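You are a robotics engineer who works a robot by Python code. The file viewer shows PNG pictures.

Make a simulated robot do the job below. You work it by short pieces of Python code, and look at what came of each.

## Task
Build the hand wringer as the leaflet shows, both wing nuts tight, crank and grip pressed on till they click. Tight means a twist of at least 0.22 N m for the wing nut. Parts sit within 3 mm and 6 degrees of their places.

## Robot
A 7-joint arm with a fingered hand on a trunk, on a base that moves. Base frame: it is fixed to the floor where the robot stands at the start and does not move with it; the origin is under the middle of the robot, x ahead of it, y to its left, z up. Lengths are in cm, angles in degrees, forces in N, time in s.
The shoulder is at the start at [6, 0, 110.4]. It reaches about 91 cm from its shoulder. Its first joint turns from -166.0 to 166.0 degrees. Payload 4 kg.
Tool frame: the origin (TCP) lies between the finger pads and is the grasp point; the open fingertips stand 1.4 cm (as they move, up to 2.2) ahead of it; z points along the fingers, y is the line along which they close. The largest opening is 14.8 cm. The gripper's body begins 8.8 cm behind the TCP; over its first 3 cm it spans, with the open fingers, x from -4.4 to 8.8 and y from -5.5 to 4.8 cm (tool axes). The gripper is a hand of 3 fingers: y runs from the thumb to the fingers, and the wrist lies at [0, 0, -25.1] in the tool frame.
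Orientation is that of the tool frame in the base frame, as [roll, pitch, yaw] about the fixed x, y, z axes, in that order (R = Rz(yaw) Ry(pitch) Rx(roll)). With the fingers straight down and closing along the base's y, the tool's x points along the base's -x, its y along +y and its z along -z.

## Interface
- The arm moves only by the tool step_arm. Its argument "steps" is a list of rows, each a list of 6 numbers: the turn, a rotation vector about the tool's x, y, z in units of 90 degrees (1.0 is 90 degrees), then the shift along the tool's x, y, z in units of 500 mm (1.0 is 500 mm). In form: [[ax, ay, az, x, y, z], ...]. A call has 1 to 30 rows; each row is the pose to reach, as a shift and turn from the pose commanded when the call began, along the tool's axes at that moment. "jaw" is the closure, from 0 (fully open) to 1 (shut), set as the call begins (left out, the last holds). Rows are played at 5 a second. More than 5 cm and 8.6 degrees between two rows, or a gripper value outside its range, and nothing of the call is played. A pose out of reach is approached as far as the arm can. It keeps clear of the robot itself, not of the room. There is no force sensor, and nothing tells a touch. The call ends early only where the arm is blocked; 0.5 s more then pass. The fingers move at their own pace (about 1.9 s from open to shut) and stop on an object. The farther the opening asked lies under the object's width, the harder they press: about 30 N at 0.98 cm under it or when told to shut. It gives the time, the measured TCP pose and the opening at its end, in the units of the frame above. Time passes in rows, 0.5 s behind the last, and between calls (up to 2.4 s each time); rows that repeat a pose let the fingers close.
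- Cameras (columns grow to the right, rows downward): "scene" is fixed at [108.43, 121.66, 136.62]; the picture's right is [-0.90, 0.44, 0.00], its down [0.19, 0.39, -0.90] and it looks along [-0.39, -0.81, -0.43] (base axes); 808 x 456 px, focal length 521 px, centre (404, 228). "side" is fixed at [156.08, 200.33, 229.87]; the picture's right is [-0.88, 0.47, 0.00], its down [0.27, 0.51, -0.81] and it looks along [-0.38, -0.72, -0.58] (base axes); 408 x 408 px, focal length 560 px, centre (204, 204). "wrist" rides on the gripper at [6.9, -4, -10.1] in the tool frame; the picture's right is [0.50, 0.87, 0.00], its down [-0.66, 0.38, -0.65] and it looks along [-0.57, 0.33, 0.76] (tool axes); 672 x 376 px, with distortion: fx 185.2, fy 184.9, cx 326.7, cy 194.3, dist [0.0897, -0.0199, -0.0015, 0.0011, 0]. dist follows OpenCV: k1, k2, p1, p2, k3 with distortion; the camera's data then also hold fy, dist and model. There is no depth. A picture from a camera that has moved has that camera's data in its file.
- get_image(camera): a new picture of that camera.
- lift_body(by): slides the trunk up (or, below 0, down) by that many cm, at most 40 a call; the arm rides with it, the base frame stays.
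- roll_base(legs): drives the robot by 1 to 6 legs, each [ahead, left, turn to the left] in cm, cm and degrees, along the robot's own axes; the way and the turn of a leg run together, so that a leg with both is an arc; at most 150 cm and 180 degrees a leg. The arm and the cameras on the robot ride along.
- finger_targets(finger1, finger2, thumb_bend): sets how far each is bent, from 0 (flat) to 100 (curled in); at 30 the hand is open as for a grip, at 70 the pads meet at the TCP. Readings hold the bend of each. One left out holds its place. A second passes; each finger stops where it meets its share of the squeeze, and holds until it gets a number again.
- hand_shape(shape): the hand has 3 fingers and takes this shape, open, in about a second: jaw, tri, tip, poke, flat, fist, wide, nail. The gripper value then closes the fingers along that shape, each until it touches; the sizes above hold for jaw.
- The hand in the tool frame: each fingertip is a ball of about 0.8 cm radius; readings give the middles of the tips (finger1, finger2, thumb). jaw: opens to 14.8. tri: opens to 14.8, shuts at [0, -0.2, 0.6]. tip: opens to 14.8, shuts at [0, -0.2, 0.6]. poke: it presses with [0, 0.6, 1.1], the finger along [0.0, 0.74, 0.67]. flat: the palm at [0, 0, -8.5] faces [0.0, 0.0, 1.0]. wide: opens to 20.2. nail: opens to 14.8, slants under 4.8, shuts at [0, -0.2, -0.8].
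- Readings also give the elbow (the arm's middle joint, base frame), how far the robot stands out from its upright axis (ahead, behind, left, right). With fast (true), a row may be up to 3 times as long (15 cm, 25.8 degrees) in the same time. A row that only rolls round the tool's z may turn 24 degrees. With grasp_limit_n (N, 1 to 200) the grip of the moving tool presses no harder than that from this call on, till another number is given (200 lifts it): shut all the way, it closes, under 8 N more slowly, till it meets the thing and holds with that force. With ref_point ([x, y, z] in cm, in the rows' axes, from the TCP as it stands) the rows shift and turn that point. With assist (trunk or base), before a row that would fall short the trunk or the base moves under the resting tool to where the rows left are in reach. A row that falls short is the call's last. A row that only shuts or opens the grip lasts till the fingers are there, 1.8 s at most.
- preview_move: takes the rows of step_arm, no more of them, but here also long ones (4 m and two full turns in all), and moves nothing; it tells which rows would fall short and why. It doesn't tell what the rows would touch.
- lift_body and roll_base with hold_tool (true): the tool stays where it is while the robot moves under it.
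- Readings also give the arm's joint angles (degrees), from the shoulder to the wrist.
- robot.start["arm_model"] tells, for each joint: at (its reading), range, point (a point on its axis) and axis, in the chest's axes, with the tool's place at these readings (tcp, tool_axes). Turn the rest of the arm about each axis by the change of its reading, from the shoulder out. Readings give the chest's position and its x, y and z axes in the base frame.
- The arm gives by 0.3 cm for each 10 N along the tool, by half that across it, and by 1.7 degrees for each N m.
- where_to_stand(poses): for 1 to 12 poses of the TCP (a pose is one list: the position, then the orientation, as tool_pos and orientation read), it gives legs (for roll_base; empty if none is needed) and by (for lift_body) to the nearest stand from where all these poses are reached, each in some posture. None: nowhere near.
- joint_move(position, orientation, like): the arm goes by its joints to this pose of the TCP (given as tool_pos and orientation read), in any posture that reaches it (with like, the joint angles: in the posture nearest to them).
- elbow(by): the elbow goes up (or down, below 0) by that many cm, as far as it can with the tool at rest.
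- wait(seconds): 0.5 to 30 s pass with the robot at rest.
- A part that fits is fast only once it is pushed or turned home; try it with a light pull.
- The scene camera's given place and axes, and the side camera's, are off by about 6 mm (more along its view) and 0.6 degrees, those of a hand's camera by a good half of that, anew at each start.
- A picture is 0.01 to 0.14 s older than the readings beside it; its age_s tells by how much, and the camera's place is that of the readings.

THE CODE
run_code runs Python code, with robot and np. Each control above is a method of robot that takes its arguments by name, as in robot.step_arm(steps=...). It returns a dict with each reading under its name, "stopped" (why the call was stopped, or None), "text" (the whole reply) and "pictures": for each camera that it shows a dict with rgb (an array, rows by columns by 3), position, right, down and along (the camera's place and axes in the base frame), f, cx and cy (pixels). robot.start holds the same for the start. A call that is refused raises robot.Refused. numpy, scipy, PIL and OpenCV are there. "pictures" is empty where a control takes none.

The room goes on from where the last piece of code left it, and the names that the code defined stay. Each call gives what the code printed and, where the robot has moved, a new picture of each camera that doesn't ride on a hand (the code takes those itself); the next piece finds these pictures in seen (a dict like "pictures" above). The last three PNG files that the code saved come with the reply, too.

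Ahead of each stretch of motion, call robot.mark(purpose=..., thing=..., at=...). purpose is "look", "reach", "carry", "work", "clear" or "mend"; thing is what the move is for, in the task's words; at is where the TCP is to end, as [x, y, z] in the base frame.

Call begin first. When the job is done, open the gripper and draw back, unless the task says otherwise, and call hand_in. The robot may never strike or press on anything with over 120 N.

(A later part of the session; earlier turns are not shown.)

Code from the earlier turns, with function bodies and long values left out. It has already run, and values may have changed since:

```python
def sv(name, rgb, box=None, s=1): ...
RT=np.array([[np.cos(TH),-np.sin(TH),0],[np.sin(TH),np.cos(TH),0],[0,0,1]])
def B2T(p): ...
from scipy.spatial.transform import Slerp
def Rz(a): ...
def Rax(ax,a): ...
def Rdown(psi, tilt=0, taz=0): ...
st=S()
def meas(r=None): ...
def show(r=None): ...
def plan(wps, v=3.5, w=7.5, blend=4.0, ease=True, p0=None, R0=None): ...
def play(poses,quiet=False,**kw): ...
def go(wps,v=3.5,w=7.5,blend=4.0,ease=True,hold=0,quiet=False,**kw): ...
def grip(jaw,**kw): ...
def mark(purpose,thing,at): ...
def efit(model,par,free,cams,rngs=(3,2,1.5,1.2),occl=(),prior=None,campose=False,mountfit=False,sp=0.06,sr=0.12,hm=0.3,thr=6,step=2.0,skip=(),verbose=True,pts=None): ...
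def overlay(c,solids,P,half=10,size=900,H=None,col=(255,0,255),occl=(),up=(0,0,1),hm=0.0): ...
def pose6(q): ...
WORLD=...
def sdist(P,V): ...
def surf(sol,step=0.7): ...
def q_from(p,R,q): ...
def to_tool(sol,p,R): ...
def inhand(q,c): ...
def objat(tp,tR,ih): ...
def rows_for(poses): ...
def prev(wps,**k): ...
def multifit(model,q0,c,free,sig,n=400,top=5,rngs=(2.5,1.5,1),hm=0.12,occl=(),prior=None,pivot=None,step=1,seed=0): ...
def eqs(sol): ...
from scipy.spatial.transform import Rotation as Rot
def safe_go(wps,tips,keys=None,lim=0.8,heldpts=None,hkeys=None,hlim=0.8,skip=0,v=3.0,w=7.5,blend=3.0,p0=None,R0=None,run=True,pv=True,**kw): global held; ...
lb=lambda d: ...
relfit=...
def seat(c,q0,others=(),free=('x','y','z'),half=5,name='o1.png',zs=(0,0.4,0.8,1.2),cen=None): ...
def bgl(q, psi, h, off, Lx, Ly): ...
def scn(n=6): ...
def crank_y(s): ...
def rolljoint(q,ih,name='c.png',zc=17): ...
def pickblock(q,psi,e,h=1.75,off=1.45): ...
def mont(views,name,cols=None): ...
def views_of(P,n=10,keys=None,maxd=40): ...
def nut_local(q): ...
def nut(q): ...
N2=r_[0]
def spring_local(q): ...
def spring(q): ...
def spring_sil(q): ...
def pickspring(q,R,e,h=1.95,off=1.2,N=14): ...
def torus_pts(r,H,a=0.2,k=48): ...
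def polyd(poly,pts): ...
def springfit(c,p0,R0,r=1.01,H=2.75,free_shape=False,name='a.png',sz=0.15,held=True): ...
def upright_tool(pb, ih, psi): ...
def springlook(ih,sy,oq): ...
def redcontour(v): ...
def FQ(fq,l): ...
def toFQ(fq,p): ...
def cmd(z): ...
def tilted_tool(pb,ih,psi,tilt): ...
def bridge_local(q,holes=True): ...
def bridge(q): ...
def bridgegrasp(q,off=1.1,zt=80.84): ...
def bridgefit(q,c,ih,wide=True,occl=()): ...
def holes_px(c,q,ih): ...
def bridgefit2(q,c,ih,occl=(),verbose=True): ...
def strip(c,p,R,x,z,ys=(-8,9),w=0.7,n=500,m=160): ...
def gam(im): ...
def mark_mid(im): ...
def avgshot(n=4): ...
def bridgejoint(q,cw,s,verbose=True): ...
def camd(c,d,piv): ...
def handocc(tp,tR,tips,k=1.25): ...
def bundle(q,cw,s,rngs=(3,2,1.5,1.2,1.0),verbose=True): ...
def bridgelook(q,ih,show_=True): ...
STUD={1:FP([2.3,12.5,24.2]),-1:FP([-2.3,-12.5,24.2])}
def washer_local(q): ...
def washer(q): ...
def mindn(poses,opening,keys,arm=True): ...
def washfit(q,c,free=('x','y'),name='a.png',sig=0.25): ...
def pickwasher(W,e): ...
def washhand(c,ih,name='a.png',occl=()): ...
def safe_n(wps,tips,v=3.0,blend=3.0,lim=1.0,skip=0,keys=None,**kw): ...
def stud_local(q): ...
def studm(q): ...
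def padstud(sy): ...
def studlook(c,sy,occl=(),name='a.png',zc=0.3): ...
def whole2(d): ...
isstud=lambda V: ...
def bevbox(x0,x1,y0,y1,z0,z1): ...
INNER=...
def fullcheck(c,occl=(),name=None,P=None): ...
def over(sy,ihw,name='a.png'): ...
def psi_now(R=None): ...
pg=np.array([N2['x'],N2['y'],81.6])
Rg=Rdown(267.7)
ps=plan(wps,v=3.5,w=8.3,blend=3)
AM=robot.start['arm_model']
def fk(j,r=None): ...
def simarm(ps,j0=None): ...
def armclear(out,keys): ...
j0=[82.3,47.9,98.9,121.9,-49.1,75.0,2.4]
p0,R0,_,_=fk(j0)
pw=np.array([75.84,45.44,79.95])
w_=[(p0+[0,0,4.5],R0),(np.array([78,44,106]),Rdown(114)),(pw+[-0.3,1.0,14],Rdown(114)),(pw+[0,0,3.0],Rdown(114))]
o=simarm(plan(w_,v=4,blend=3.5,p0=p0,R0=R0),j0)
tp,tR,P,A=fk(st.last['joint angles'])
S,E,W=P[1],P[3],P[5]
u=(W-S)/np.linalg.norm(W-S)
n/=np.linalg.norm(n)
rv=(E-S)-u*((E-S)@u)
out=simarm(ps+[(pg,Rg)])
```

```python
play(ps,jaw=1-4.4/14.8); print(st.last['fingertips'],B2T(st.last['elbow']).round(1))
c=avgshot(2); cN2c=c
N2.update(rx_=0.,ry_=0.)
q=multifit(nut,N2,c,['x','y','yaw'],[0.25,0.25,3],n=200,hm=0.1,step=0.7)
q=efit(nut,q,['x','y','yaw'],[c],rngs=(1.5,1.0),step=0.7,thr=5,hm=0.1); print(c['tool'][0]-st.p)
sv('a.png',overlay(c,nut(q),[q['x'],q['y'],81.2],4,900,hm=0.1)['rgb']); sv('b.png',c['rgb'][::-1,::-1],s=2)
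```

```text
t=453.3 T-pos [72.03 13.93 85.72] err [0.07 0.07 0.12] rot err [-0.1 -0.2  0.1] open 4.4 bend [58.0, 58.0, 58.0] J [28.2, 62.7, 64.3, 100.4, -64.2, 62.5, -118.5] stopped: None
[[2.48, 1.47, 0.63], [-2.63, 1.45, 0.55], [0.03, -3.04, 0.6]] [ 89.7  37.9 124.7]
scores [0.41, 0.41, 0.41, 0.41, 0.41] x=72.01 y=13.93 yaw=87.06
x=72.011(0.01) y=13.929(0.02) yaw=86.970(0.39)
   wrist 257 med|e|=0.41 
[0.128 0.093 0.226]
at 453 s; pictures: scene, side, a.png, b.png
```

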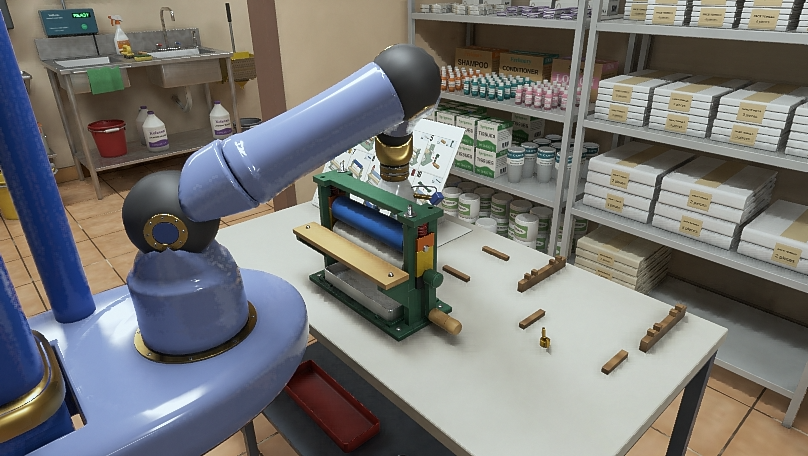

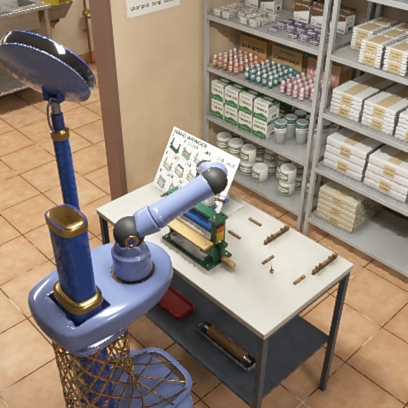

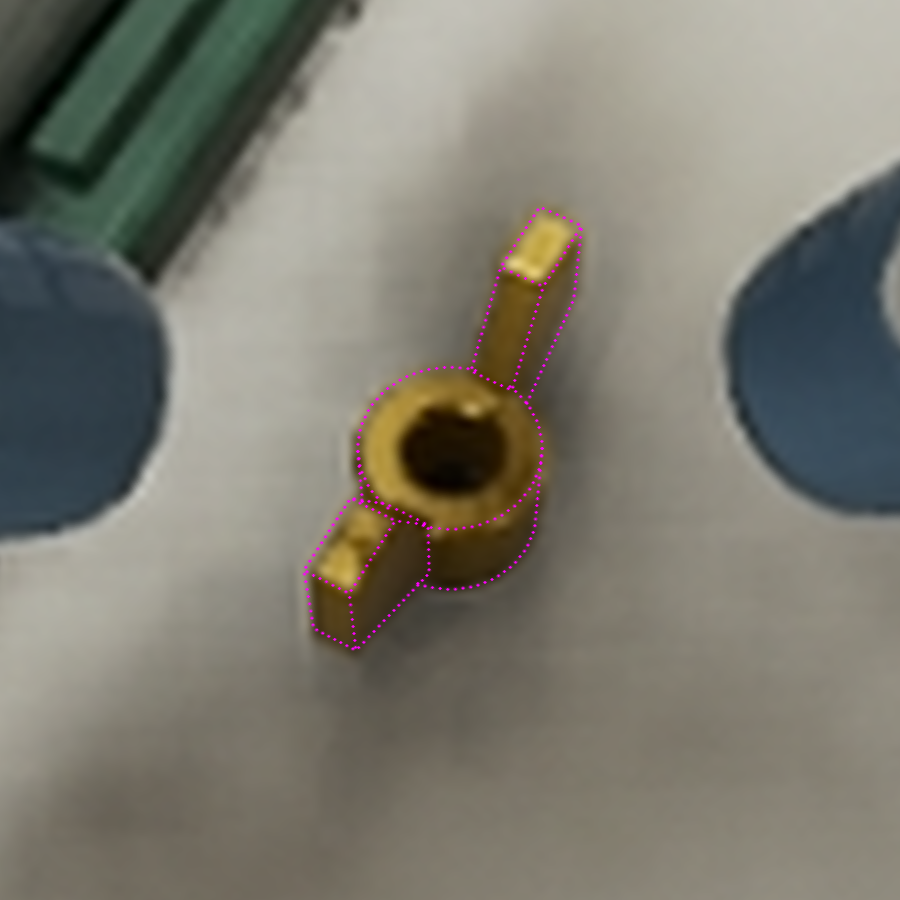

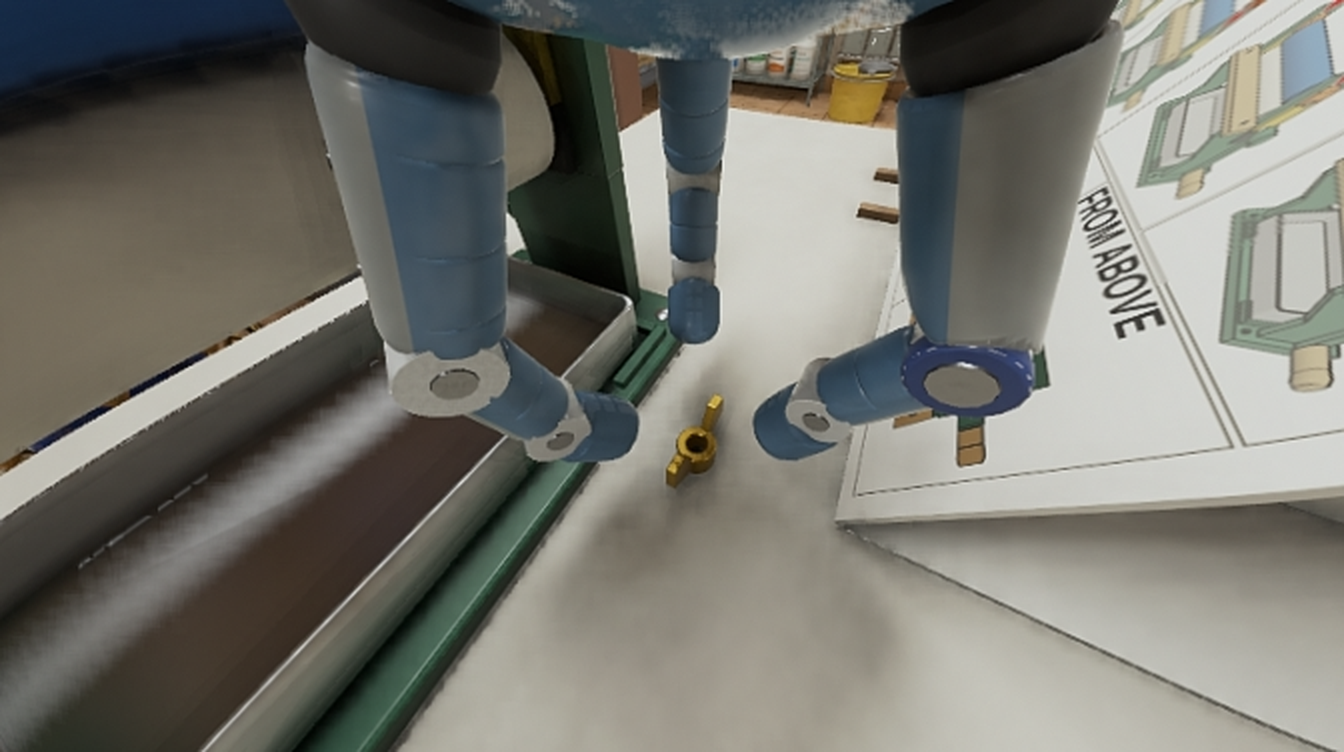

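```python
N2=q
def nutfit(q,c,ih,wide=True,name='a.png',occl=()):
    S=[(0,dy,0,a,0,0) for dy in(-0.2,0,0.2) for a in(-6,0,6)] if wide else [(0,0,0,a,0,0) for a in(-3,0,3)]
    pb,Rb=relfit(nut_local(q),c,ih,S,pv=np.array([0,0,1.2]),rngs=(5,3,2,1.2) if wide else (3,2,1.2),hm=0.0,prior=dict(a=6,b=5,g=6,z=0.12),occl=occl)
    q=q_from(pb,Rb,q); ih=inhand(q,c); print('in hand',ih[0].round(2),'axis',ih[1][:,2].round(3),'wing',np.degrees(np.arctan2(ih[1][1,0],ih[1][0,0])).round(1))
    sv(name,overlay(c,nut(q),pb+Rb@[0,0,1.0],3.3,800,hm=0.0)['rgb']); return q,ih
def picknut(q,psi,e,N=10):
    Rg=Rdown(psi); pg=np.array([q['x'],q['y'],81.6])+Rg[:,1]*0.2
    go([(pg-e,Rg)],v=1.5); print('off target',(Rg.T@(meas()[0]-pg)).round(2))
    grip(1.0,grasp_limit_n=N); print(st.last['fingertips'])
    c0=avgshot(2); return c0,inhand(q,c0)
c0,ih=picknut(N2,N2['yaw']+180,np.array([0.1,0.05,0.18]))
q,ih=nutfit(N2,c0,ih)
```

```text
t=454.6 T-pos [72.42 13.66 81.67] err [ 0.31 -0.2   0.25] rot err [-0.1 -0.3  0.4] open 4.4 bend [58.0, 58.0, 58.0] J [26.7, 66.5, 60.9, 100.7, -68.6, 59.2, -115.7] stopped: None
off target [-0.24  0.23 -0.07]
t=456.3 T-pos [72.43 13.66 81.67] err [ 0.32 -0.21  0.25] rot err [-0.1 -0.3  0.4] open 1.23 bend [67.0, 67.0, 66.0] J [26.7, 66.5, 60.8, 100.7, -68.6, 59.2, -115.7] stopped: None
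[[1.17, 0.69, 0.56], [-1.14, 0.67, 0.6], [0.04, -1.73, 0.68]]
0.32 {'x': -0.19, 'y': -0.2, 'z': -0.02, 'a': 3.42, 'b': -0.49, 'g': 1.04}
0.32 {'x': -0.19, 'y': -0.19, 'z': -0.02, 'a': 3.44, 'b': -0.51, 'g': 1.1}
0.32 {'x': -0.19, 'y': -0.21, 'z': -0.01, 'a': 1.36, 'b': -0.18, 'g': 1.18}
x=-0.206(0.07) y=-0.226(0.04) z=-0.045(0.10) a=2.566(1.54) b=-0.592(1.06) g=0.537(0.69)
   wrist 171 med|e|=0.31 
in hand [-0.01 -0.27  1.72] axis [-0.013  0.049 -0.999] wing -0.0
at 456 s; pictures: scene, side, a.png
```

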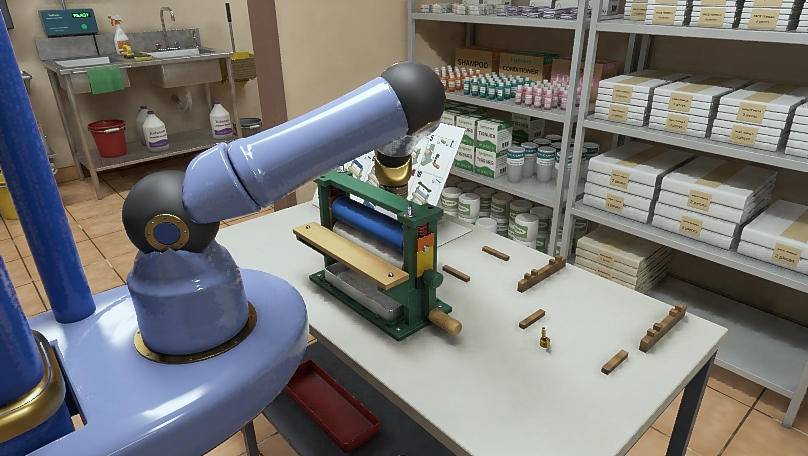

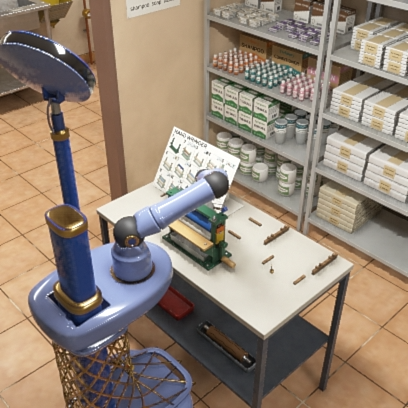

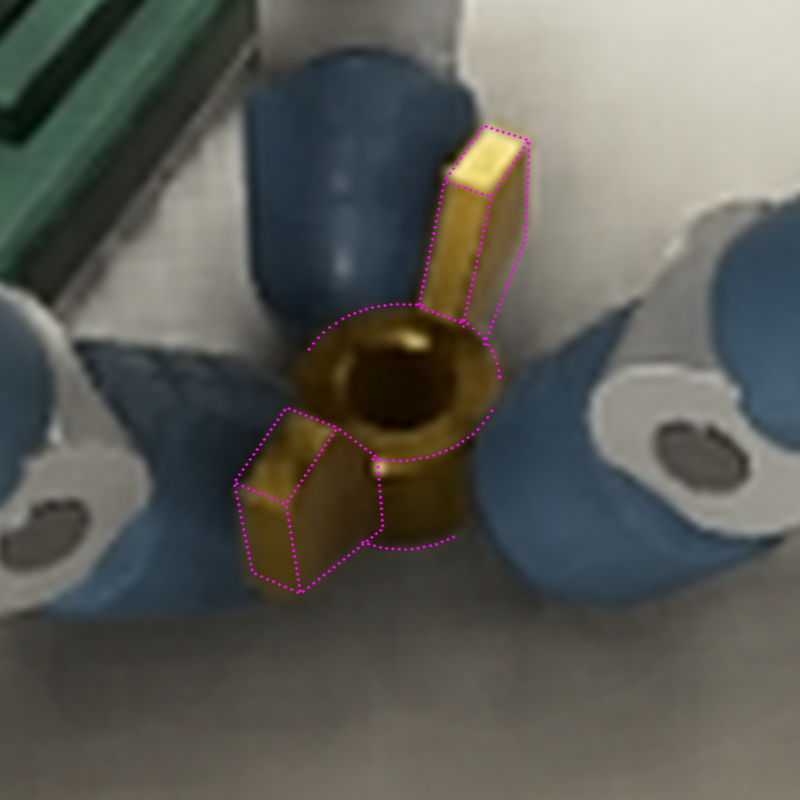

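```python
WORLD.pop('nut2',None)
mark('carry','wing nut',STUD[-1]+[0,0,1.4])
go([(st.p+[-0.3,0,3.5],st.R)],v=2.0); print(st.last['fingertips'])
c=avgshot(2); q,ih=nutfit(q,c,ih)
tips=np.array(st.last['fingertips'])
hp=surf(to_tool(nut(q),*c['tool']),0.7)
for psi in (280,295,310):
    tp,tR=upright_tool(STUD[-1]+[0,0,1.5],ih,psi); sl=Slerp([0,1],Rot.from_matrix([st.R,tR]))
    wps=[([70.8,14,94],sl(0.1).as_matrix()),([71,13.5,104],sl(0.4).as_matrix()),([75,11,109],sl(0.8).as_matrix()),(tp+[-0.5,0.3,2.2],tR),(tp,tR)]
    ps=plan(wps,v=3.2,blend=3); out=simarm(ps); print(psi,out[-1][0].round(0),out[-1][1][3].round(1),armclear(out,['in_bridge','in_studs']))
```

```text
t=457.1 T-pos [72.02 13.82 85.04] err [ 0.21 -0.05  0.12] rot err [-0.  -0.2  0.4] open 1.23 bend [67.0, 67.0, 66.0] J [27.7, 63.3, 63.6, 100.3, -64.8, 61.9, -117.8] stopped: None
[[1.12, 0.74, 0.55], [-1.14, 0.67, 0.6], [-0.03, -1.54, 0.58]]
0.47 {'x': -0.11, 'y': -0.11, 'z': 0.05, 'a': -3.67, 'b': 2.53, 'g': 0.87}
0.47 {'x': -0.11, 'y': -0.11, 'z': 0.05, 'a': -3.77, 'b': 2.55, 'g': 0.9}
0.46 {'x': -0.12, 'y': -0.11, 'z': 0.04, 'a': -3.13, 'b': 2.56, 'g': 0.85}
x=-0.089(0.06) y=-0.097(0.03) z=0.087(0.07) a=-3.792(0.92) b=2.515(0.93) g=0.892(0.41)
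   wrist 181 med|e|=0.22 
in hand [-0.15 -0.09  1.64] axis [ 0.031 -0.017 -0.999] wing -0.9
280 [  32.   42.   88.  102.  -44.   81. -126.] [ 97.3  34.9 135.5] (8.2, 'in_bridge', 0)
295 [  33.   44.   90.  102.  -47.   82. -139.] [ 96.6  35.6 134.6] (8.2, 'in_bridge', 0)
310 [  33.   47.   93.  102.  -49.   83. -152.] [ 95.9  36.3 133.7] (8.2, 'in_bridge', 0)
at 457 s; pictures: scene, side, a.png
```

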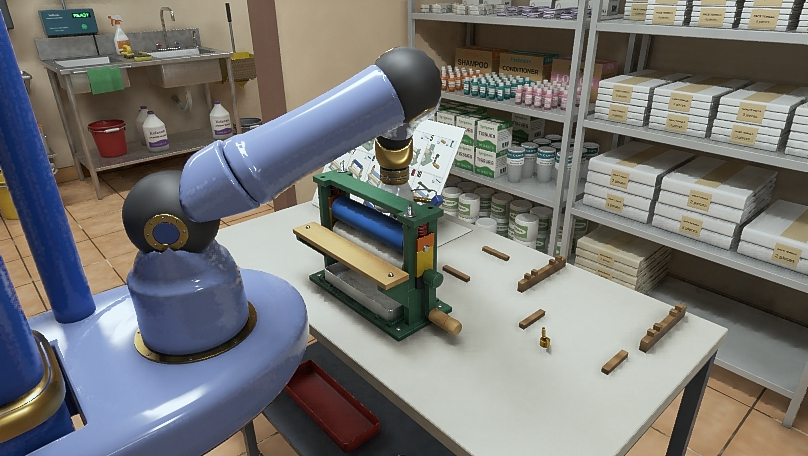

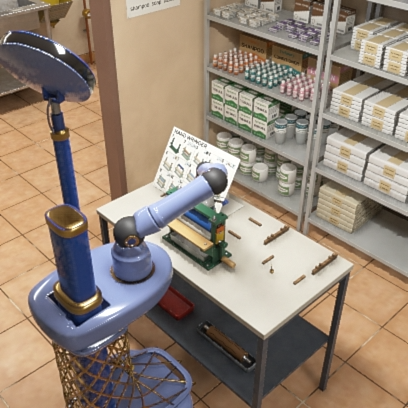

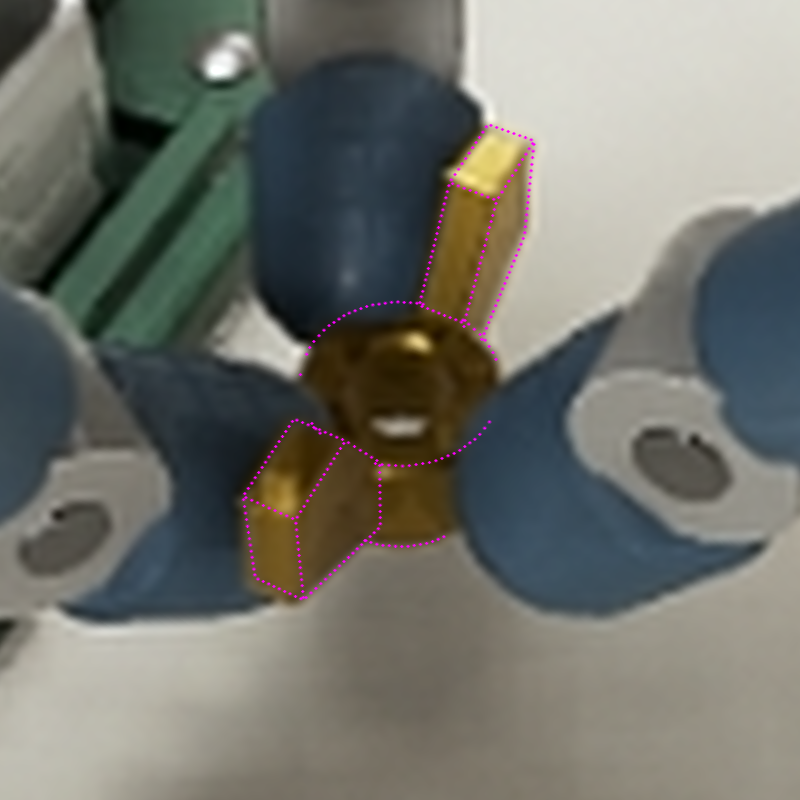

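```python
ihn=(np.array([-0.08,-0.12,1.58]),Rdown(0)@Rz(0)); print(ih[1].round(2)); ihn=(ihn[0],np.diag([1.,-1,-1]))
tR=Rdown(300); tp=STUD[-1]+[0,0,1.4]-tR@ihn[0]-[0.1,0,0.25]; sl=Slerp([0,1],Rot.from_matrix([st.R,tR]))
wps=[([70.8,14,94],sl(0.1).as_matrix()),([71,13.5,104],sl(0.4).as_matrix()),([75,11,109.3],sl(0.8).as_matrix()),(tp+[-0.5,0.3,2.2],tR),(tp,tR)]
def nutlook(q,ihn,sy,wide=False,extra=()):
    c=avgshot(3); q,ih=nutfit(q,c,ihn,wide=wide,name='b.png')
    w,Rw=objat(*c['tool'],ihn)
    fq=fullcheck(c,eqs(nut(q))); Sf=FQ(fq,[2.3*sy,12.5*sy,24.2]); print('nut - stud',(w-Sf).round(2),'by fit',(pose6(q)[0]-Sf).round(2))
    sv('a.png',overlay(c,whole2(fq)+nut(q),Sf,6,900,hm=0.0,occl=INNER)['rgb']); return c,q,ih,w-Sf,Sf
if safe_go(wps,tips,heldpts=hp,hlim=1.0,lim=1.0,v=3.2,blend=3):
    print(st.last['fingertips'],B2T(st.last['elbow']).round(1))
    c,q,ih,d,Sf=nutlook(q,ihn,-1)
```

```text
[[ 1.   -0.02  0.03]
 [-0.02 -1.   -0.02]
 [ 0.03  0.02 -1.  ]]
12 rows; hand (1.4, 'in_studs', 'f2distal') held (1.09, 'in_studs', 11)
every row is in reach
t=459.9 T-pos [ 80.39   7.87 107.32] err [0.16 0.25 0.36] rot err [-0.4 -0.  -0. ] open 1.22 bend [68.0, 67.0, 66.0] J [33.5, 46.7, 91.8, 101.4, -46.8, 83.1, -144.0] stopped: None
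[[1.08, 0.6, 0.58], [-1.16, 0.69, 0.58], [-0.03, -1.54, 0.58]] [ 96.3  36.5 133.6]
0.47 {'x': -0.05, 'y': 0.04, 'z': 0.0, 'a': -0.57, 'b': 0.76, 'g': 5.13}
0.46 {'x': -0.05, 'y': 0.04, 'z': -0.0, 'a': -0.37, 'b': 0.81, 'g': 5.11}
0.26 {'x': 0.02, 'y': -0.1, 'z': 0.05, 'a': 1.11, 'b': -0.99, 'g': -0.9}
x=-0.056(0.06) y=0.038(0.03) z=-0.007(0.08) a=-0.483(0.98) b=0.830(0.76) g=5.083(0.40)
   wrist 178 med|e|=0.25 
in hand [-0.15 -0.15  1.59] axis [ 0.014 -0.008 -1.   ] wing -5.1
x=82.396(0.01) y=20.190(0.01) z=80.027(0.02) yaw=0.624(0.05)
   wrist 1091 med|e|=0.30 
nut - stud [0.1  0.04 1.5 ] by fit [ 0.11 -0.04  1.5 ]
at 460 s; pictures: scene, side, b.png, a.png
```

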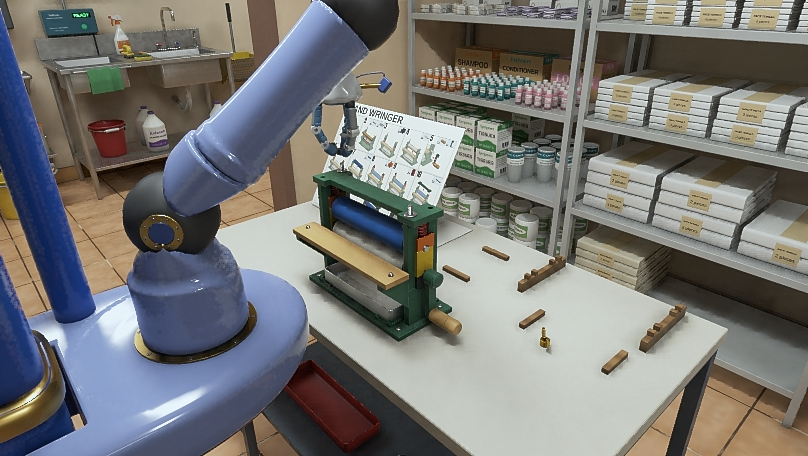

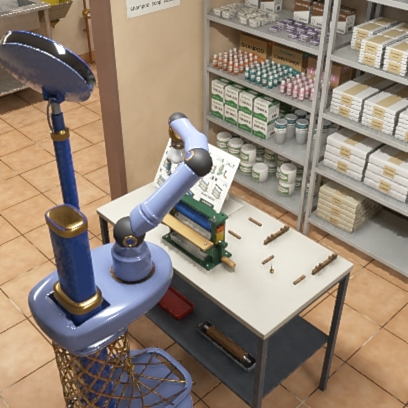

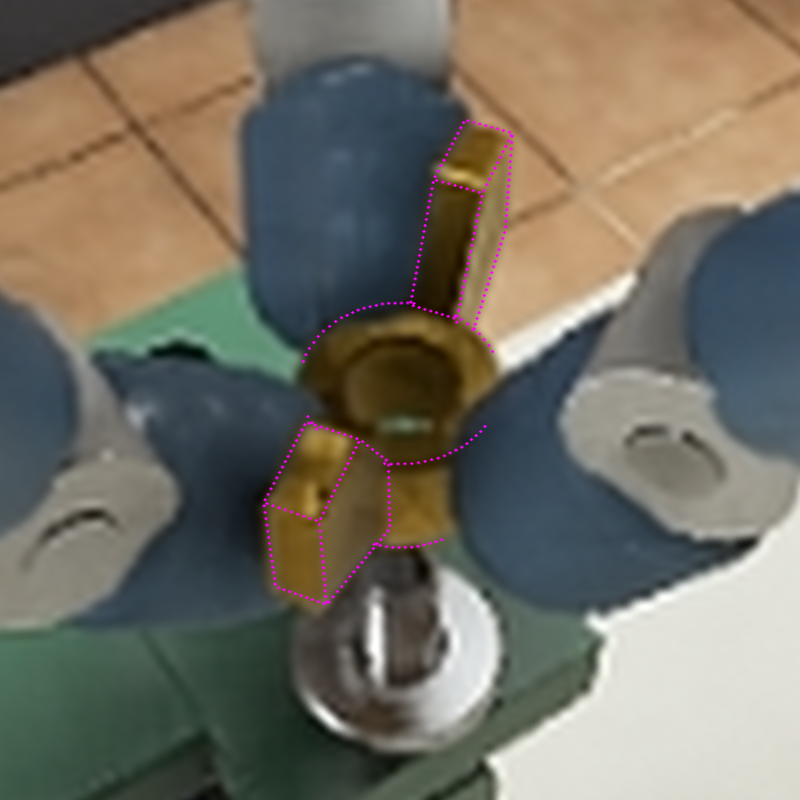

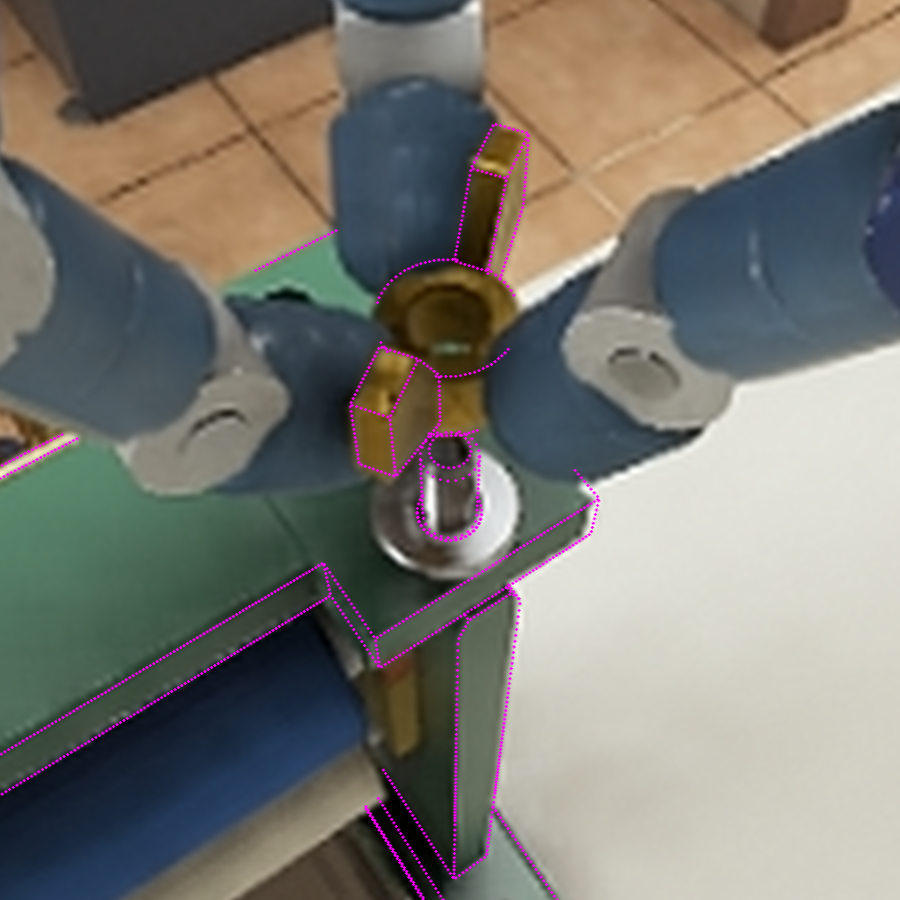

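```python
ihn=((ihn[0]+ih[0])/2,ih[1])
d=objat(*c['tool'],ihn)[0]-Sf; print(d.round(2))
b=st.p-np.r_[d[:2],0]; z0=st.p[2]-d[2]
play([(np.r_[b[:2],z0+z],st.R) for z in (0.9,0.4,0.1)]); 
c,q,ih,d,Sf=nutlook(q,ihn,-1)
```

```text
[0.1 0.  1.5]
t=460.9 T-pos [ 80.32   7.79 105.83] err [0.19 0.17 0.27] rot err [-0.4 -0.1 -0. ] open 1.21 bend [68.0, 67.0, 66.0] J [33.2, 47.5, 90.5, 102.7, -47.8, 81.4, -143.5] stopped: None
0.45 {'x': -0.01, 'y': 0.02, 'z': 0.02, 'a': -0.33, 'b': -0.18, 'g': -0.76}
0.45 {'x': -0.01, 'y': 0.02, 'z': 0.03, 'a': -0.22, 'b': -0.2, 'g': -0.77}
0.45 {'x': -0.02, 'y': 0.02, 'z': 0.02, 'a': -0.03, 'b': -0.16, 'g': -0.82}
x=0.002(0.06) y=0.024(0.02) z=0.045(0.08) a=-0.285(0.91) b=-0.301(0.85) g=-0.881(0.44)
   wrist 188 med|e|=0.26 
in hand [-0.11 -0.15  1.54] axis [ 0.009 -0.013 -1.   ] wing -4.2
x=82.367(0.01) y=20.125(0.02) z=80.031(0.02) yaw=0.634(0.05)
   wrist 922 med|e|=0.34 
nut - stud [ 0.02 -0.    0.05] by fit [-0.   -0.01  0.1 ]
at 461 s; pictures: scene, side, b.png, a.png
```

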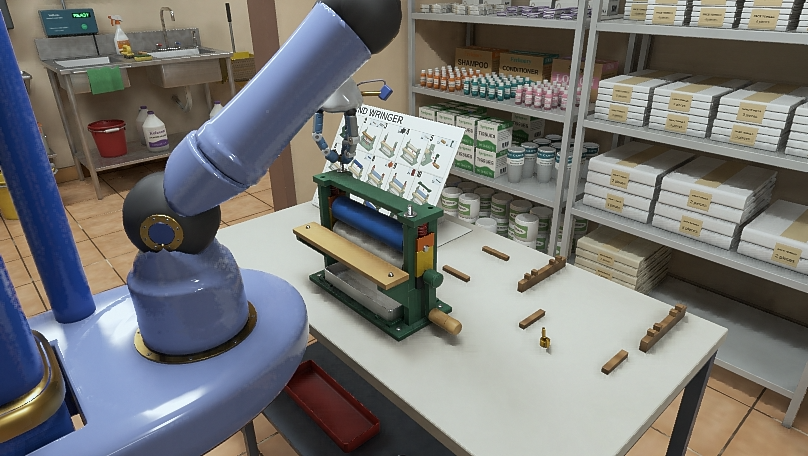

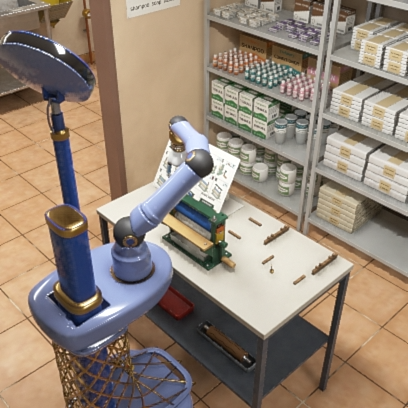

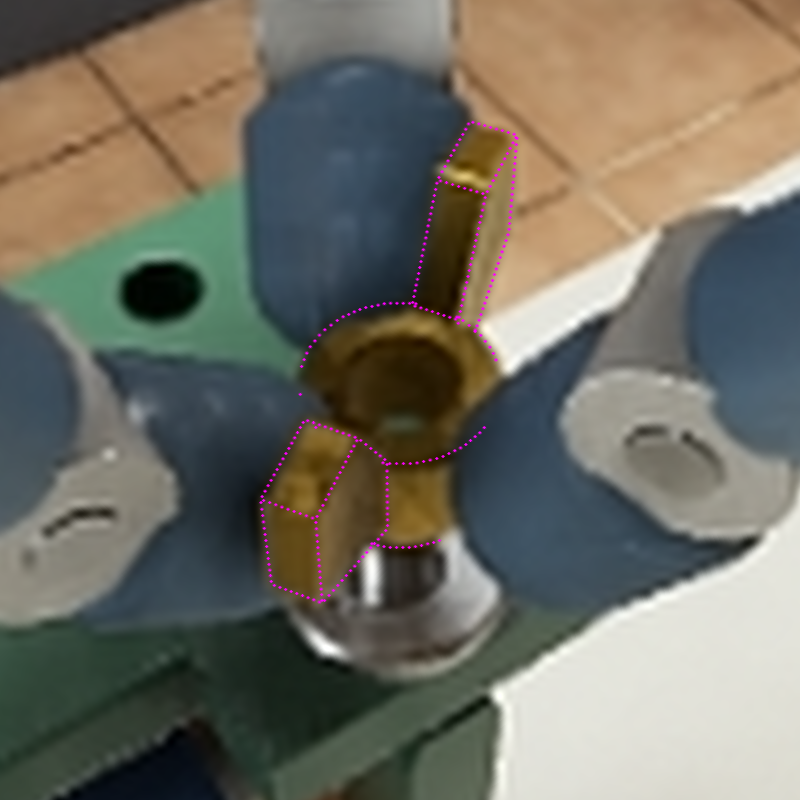

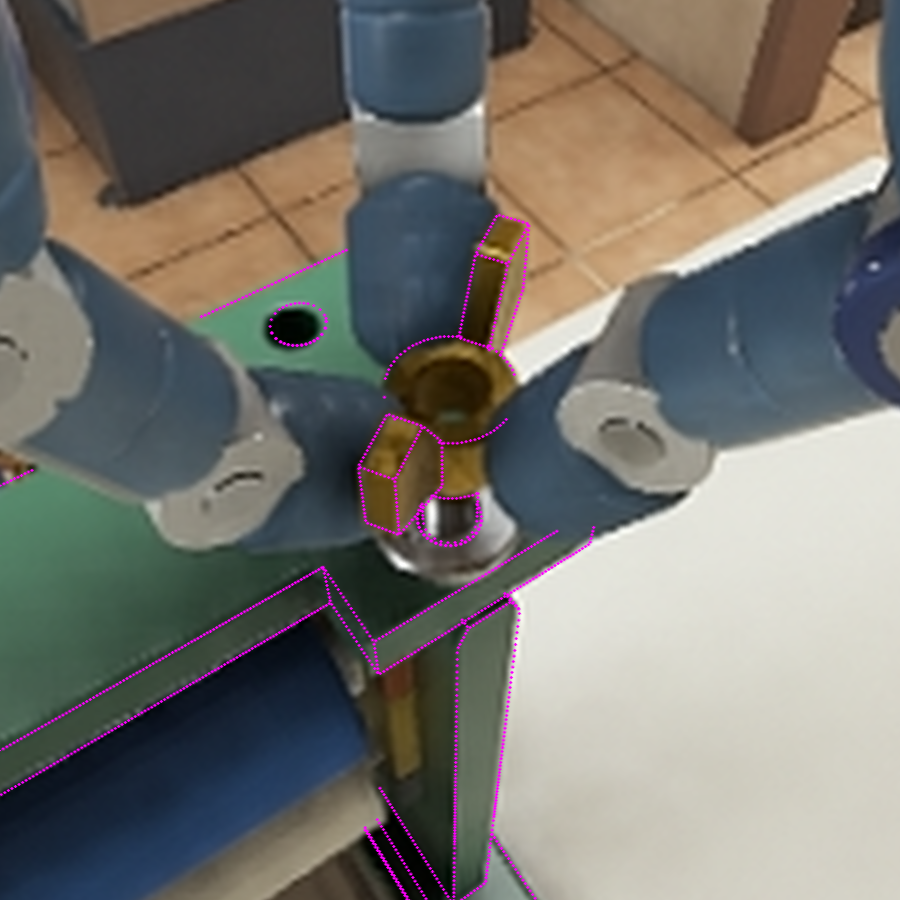

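```python
ihn=((ihn[0]+ih[0])/2,ih[1])
d=objat(*c['tool'],ihn)[0]-Sf; b=st.p.copy(); z0=st.p[2]-d[2]
play([(np.r_[b[:2],z0+z],st.R) for z in (-0.15,-0.35,-0.55)]); print(st.last['fingertips'])
c,q,ih,d,Sf=nutlook(q,ihn,-1)
```

```text
t=461.9 T-pos [ 80.16   7.64 105.05] err [0.04 0.02 0.12] rot err [-0.4 -0.1 -0. ] open 1.21 bend [68.0, 67.0, 66.0] J [33.1, 47.9, 89.9, 103.3, -48.3, 80.7, -143.2] stopped: None
[[1.03, 0.59, 0.65], [-1.16, 0.69, 0.58], [-0.03, -1.54, 0.58]]
0.51 {'x': -0.01, 'y': -0.01, 'z': 0.01, 'a': -0.11, 'b': -0.31, 'g': -0.46}
0.51 {'x': -0.01, 'y': -0.01, 'z': 0.01, 'a': 0.02, 'b': -0.32, 'g': -0.44}
0.5 {'x': 0.01, 'y': 0.0, 'z': 0.03, 'a': 0.32, 'b': -0.53, 'g': -0.35}
x=-0.035(0.06) y=-0.016(0.02) z=-0.005(0.08) a=-0.091(0.79) b=0.122(0.76) g=-0.596(0.37)
   wrist 186 med|e|=0.23 
in hand [-0.15 -0.12  1.57] axis [ 0.011 -0.015 -1.   ] wing -3.6
x=82.316(0.01) y=20.070(0.02) z=79.878(0.02) yaw=0.526(0.05)
   wrist 997 med|e|=0.40 
nut - stud [-0.01 -0.05 -0.52] by fit [ 0.02 -0.07 -0.52]
at 462 s; pictures: scene, side, b.png, a.png
```

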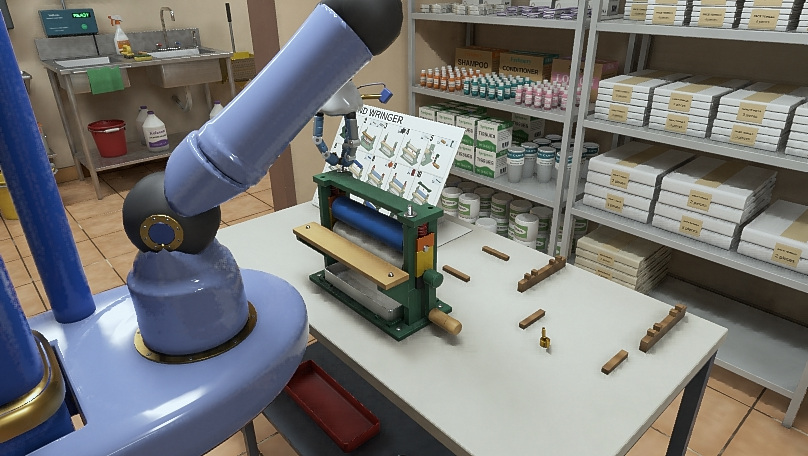

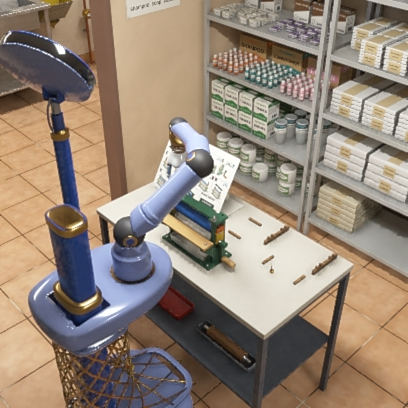

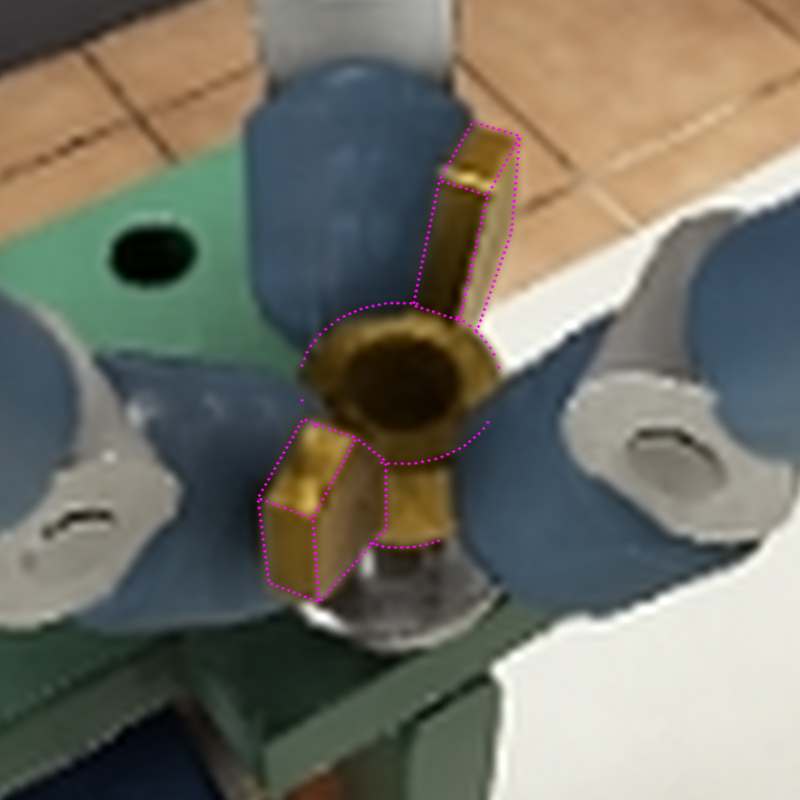

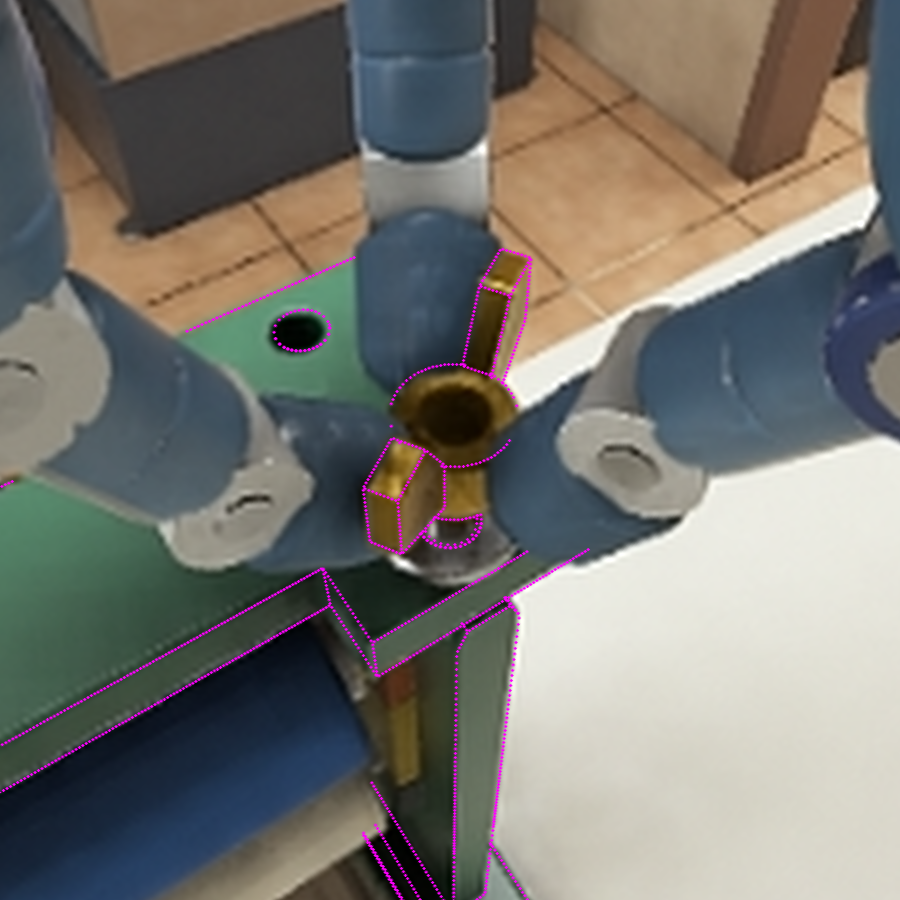

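```python
import inspect
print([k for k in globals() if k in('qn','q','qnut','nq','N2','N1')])
try: print(q)
except Exception as e: print(e)
mark('work','wing nut',[80.12,7.62,104.0])
go([(st.p+[0,0,-0.4],None)],v=0.2)
print(st.last['fingertips'])
c=avgshot(3)
sv('a.png',c['rgb'])
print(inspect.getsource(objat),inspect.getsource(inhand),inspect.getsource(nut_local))
```

```text
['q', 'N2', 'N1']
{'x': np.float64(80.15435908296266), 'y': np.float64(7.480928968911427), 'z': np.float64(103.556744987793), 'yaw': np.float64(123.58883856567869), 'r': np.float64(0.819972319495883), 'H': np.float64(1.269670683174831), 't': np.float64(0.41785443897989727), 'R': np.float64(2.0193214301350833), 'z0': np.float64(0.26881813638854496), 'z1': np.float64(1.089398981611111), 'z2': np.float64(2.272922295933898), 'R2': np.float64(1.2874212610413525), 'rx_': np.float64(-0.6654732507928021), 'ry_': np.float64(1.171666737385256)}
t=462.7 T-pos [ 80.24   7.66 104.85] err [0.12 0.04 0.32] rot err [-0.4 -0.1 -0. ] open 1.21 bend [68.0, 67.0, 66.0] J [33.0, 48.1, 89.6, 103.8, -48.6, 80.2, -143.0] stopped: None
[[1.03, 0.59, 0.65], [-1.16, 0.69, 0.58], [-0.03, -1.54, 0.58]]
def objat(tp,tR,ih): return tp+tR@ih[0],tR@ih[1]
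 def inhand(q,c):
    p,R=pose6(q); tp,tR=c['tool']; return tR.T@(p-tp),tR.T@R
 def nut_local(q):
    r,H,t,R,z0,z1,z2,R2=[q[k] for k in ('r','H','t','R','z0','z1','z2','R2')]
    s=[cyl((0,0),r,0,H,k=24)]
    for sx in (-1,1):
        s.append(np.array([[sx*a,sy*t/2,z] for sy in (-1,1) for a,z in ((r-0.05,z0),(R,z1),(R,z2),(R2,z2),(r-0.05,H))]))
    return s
at 463 s; pictures: scene, side, a.png
```

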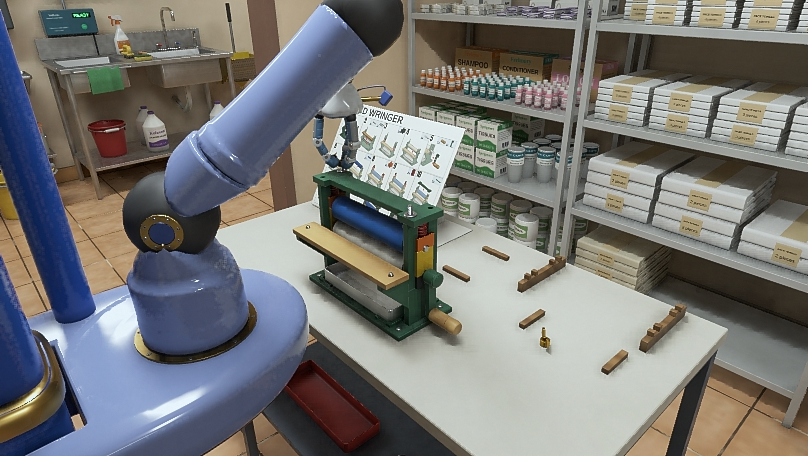

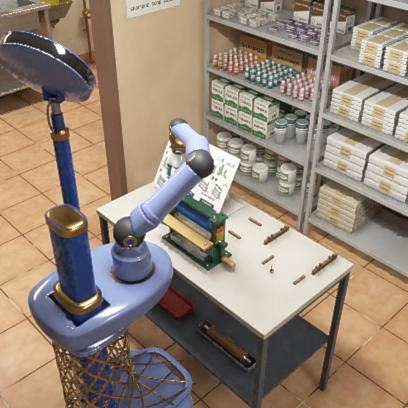

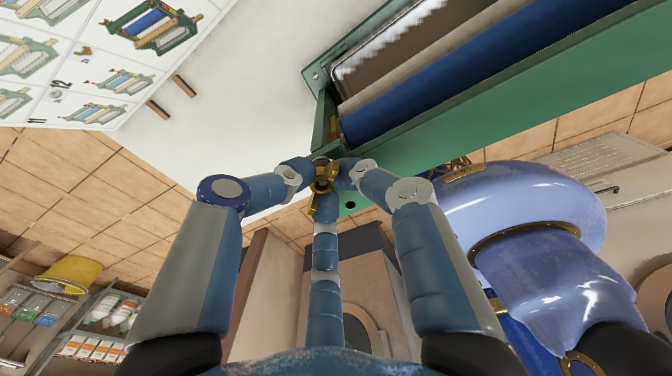

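```python
c,q,ih,d,Sf=nutlook(q,ihn,-1)
print(Sf)
print(st.last['text'])
```

```text
0.48 {'x': -0.04, 'y': -0.01, 'z': -0.01, 'a': 0.45, 'b': 0.39, 'g': -0.41}
0.48 {'x': -0.05, 'y': -0.01, 'z': -0.01, 'a': 0.55, 'b': 0.45, 'g': -0.47}
0.48 {'x': -0.04, 'y': -0.01, 'z': -0.01, 'a': 0.34, 'b': 0.34, 'g': -0.4}
x=-0.069(0.06) y=-0.025(0.02) z=-0.037(0.08) a=0.431(0.87) b=0.628(0.72) g=-0.627(0.40)
   wrist 175 med|e|=0.22 
in hand [-0.19 -0.12  1.6 ] axis [ 0.02  -0.006 -1.   ] wing -3.6
x=82.371(0.01) y=20.047(0.02) z=80.002(0.02) yaw=0.458(0.05)
   wrist 971 med|e|=0.41 
nut - stud [ 0.01 -0.04 -0.94] by fit [ 0.07 -0.1  -0.97]
[ 80.171   7.529 104.202]
clock: 462.7
tool_pos: [75.62, 27.9, 104.85]
orientation: [-179.9, 0.4, 134.8]
opening: 1.21
shape: jaw
bend: [68.0, 67.0, 66.0]
fingertips: [[1.03, 0.59, 0.65], [-1.16, 0.69, 0.58], [-0.03, -1.54, 0.58]]
joint angles: [33.0, 48.1, 89.6, 103.8, -48.6, 80.2, -143.0]
elbow: [82.79, 59.62, 132.84]
joints allow a turn about the tool's z of: [350.0, -40.0]
trunk travel left (down, up): [-53.9, 5.1]
robot x, y, heading: [113.42, 56.89, -165.3]
stands out: [53.7, 34.2, 34.2, 29.6]
chest position: [113.61, 56.87, 110.46]
chest axes: [[-0.9671, -0.2545, -0.0001], [0.2545, -0.9671, -0.0001], [-0.0001, -0.0001, 1.0]]
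at 463 s; pictures: b.png, a.png
```

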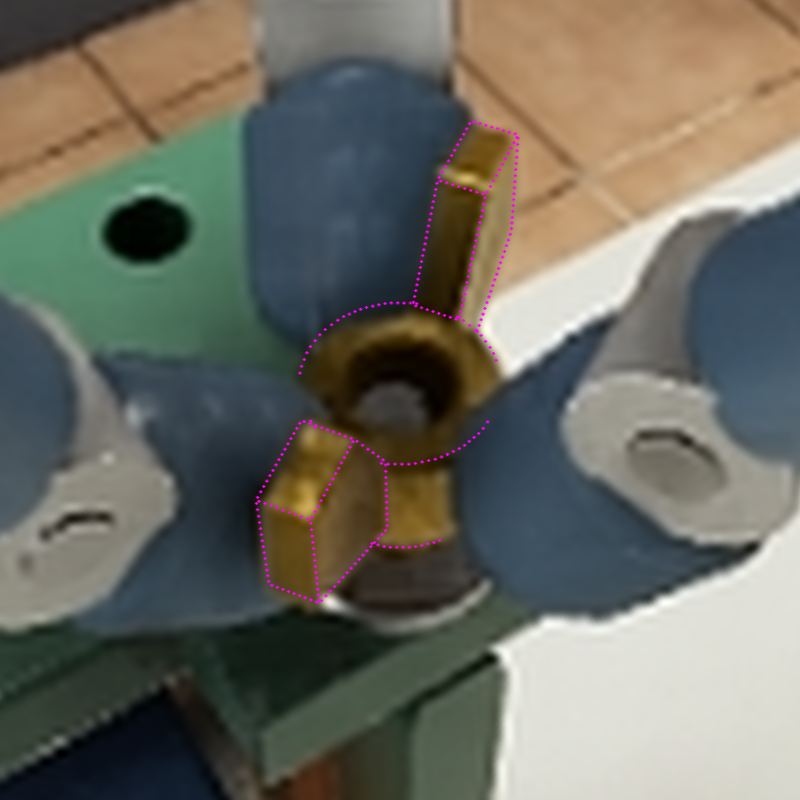

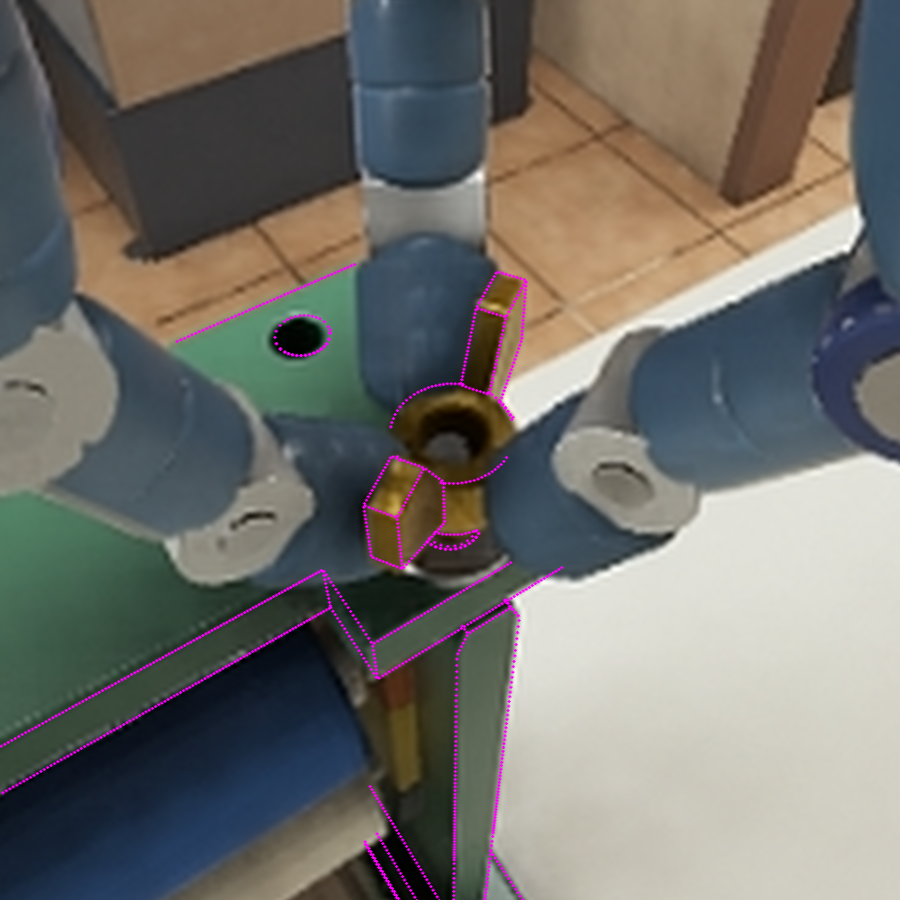

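```python
def screw_ps(deg,dz,axis,rate=16,p0=None,R0=None):
    p0=np.array(st.p if p0 is None else p0,float); R0=st.R if R0 is None else R0
    n=max(2,int(np.ceil(abs(deg)/rate+1))); wt=np.ones(n); wt[0]=.55; wt[-1]=.45
    s=np.cumsum(wt)/wt.sum(); a=np.array([axis[0],axis[1],p0[2]])
    return [(a+Rz(-deg*t)@(p0-a)+[0,0,dz*t],Rz(-deg*t)@R0) for t in s]
AX=np.array([80.13,7.45])
ps=screw_ps(288,-0.25,AX)
out=simarm(ps); print(out[-1][0].round(0),out[-1][1][3].round(1),armclear(out,['in_bridge','in_studs','leaflet']))
print(prev(ps) if 0 else '')
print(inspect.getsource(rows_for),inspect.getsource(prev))
```

```text
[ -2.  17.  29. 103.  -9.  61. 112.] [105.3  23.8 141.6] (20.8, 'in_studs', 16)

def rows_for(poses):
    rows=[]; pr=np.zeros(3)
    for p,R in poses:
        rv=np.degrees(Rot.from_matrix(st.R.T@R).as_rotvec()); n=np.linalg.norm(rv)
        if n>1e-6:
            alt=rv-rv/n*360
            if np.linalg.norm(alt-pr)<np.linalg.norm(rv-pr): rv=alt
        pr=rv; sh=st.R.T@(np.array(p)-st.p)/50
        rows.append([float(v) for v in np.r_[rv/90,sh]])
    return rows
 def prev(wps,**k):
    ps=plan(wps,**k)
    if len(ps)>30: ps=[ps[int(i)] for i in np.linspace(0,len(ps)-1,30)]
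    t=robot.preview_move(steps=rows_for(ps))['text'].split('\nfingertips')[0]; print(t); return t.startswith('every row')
at 463 s; pictures: none, as the robot has not moved
```

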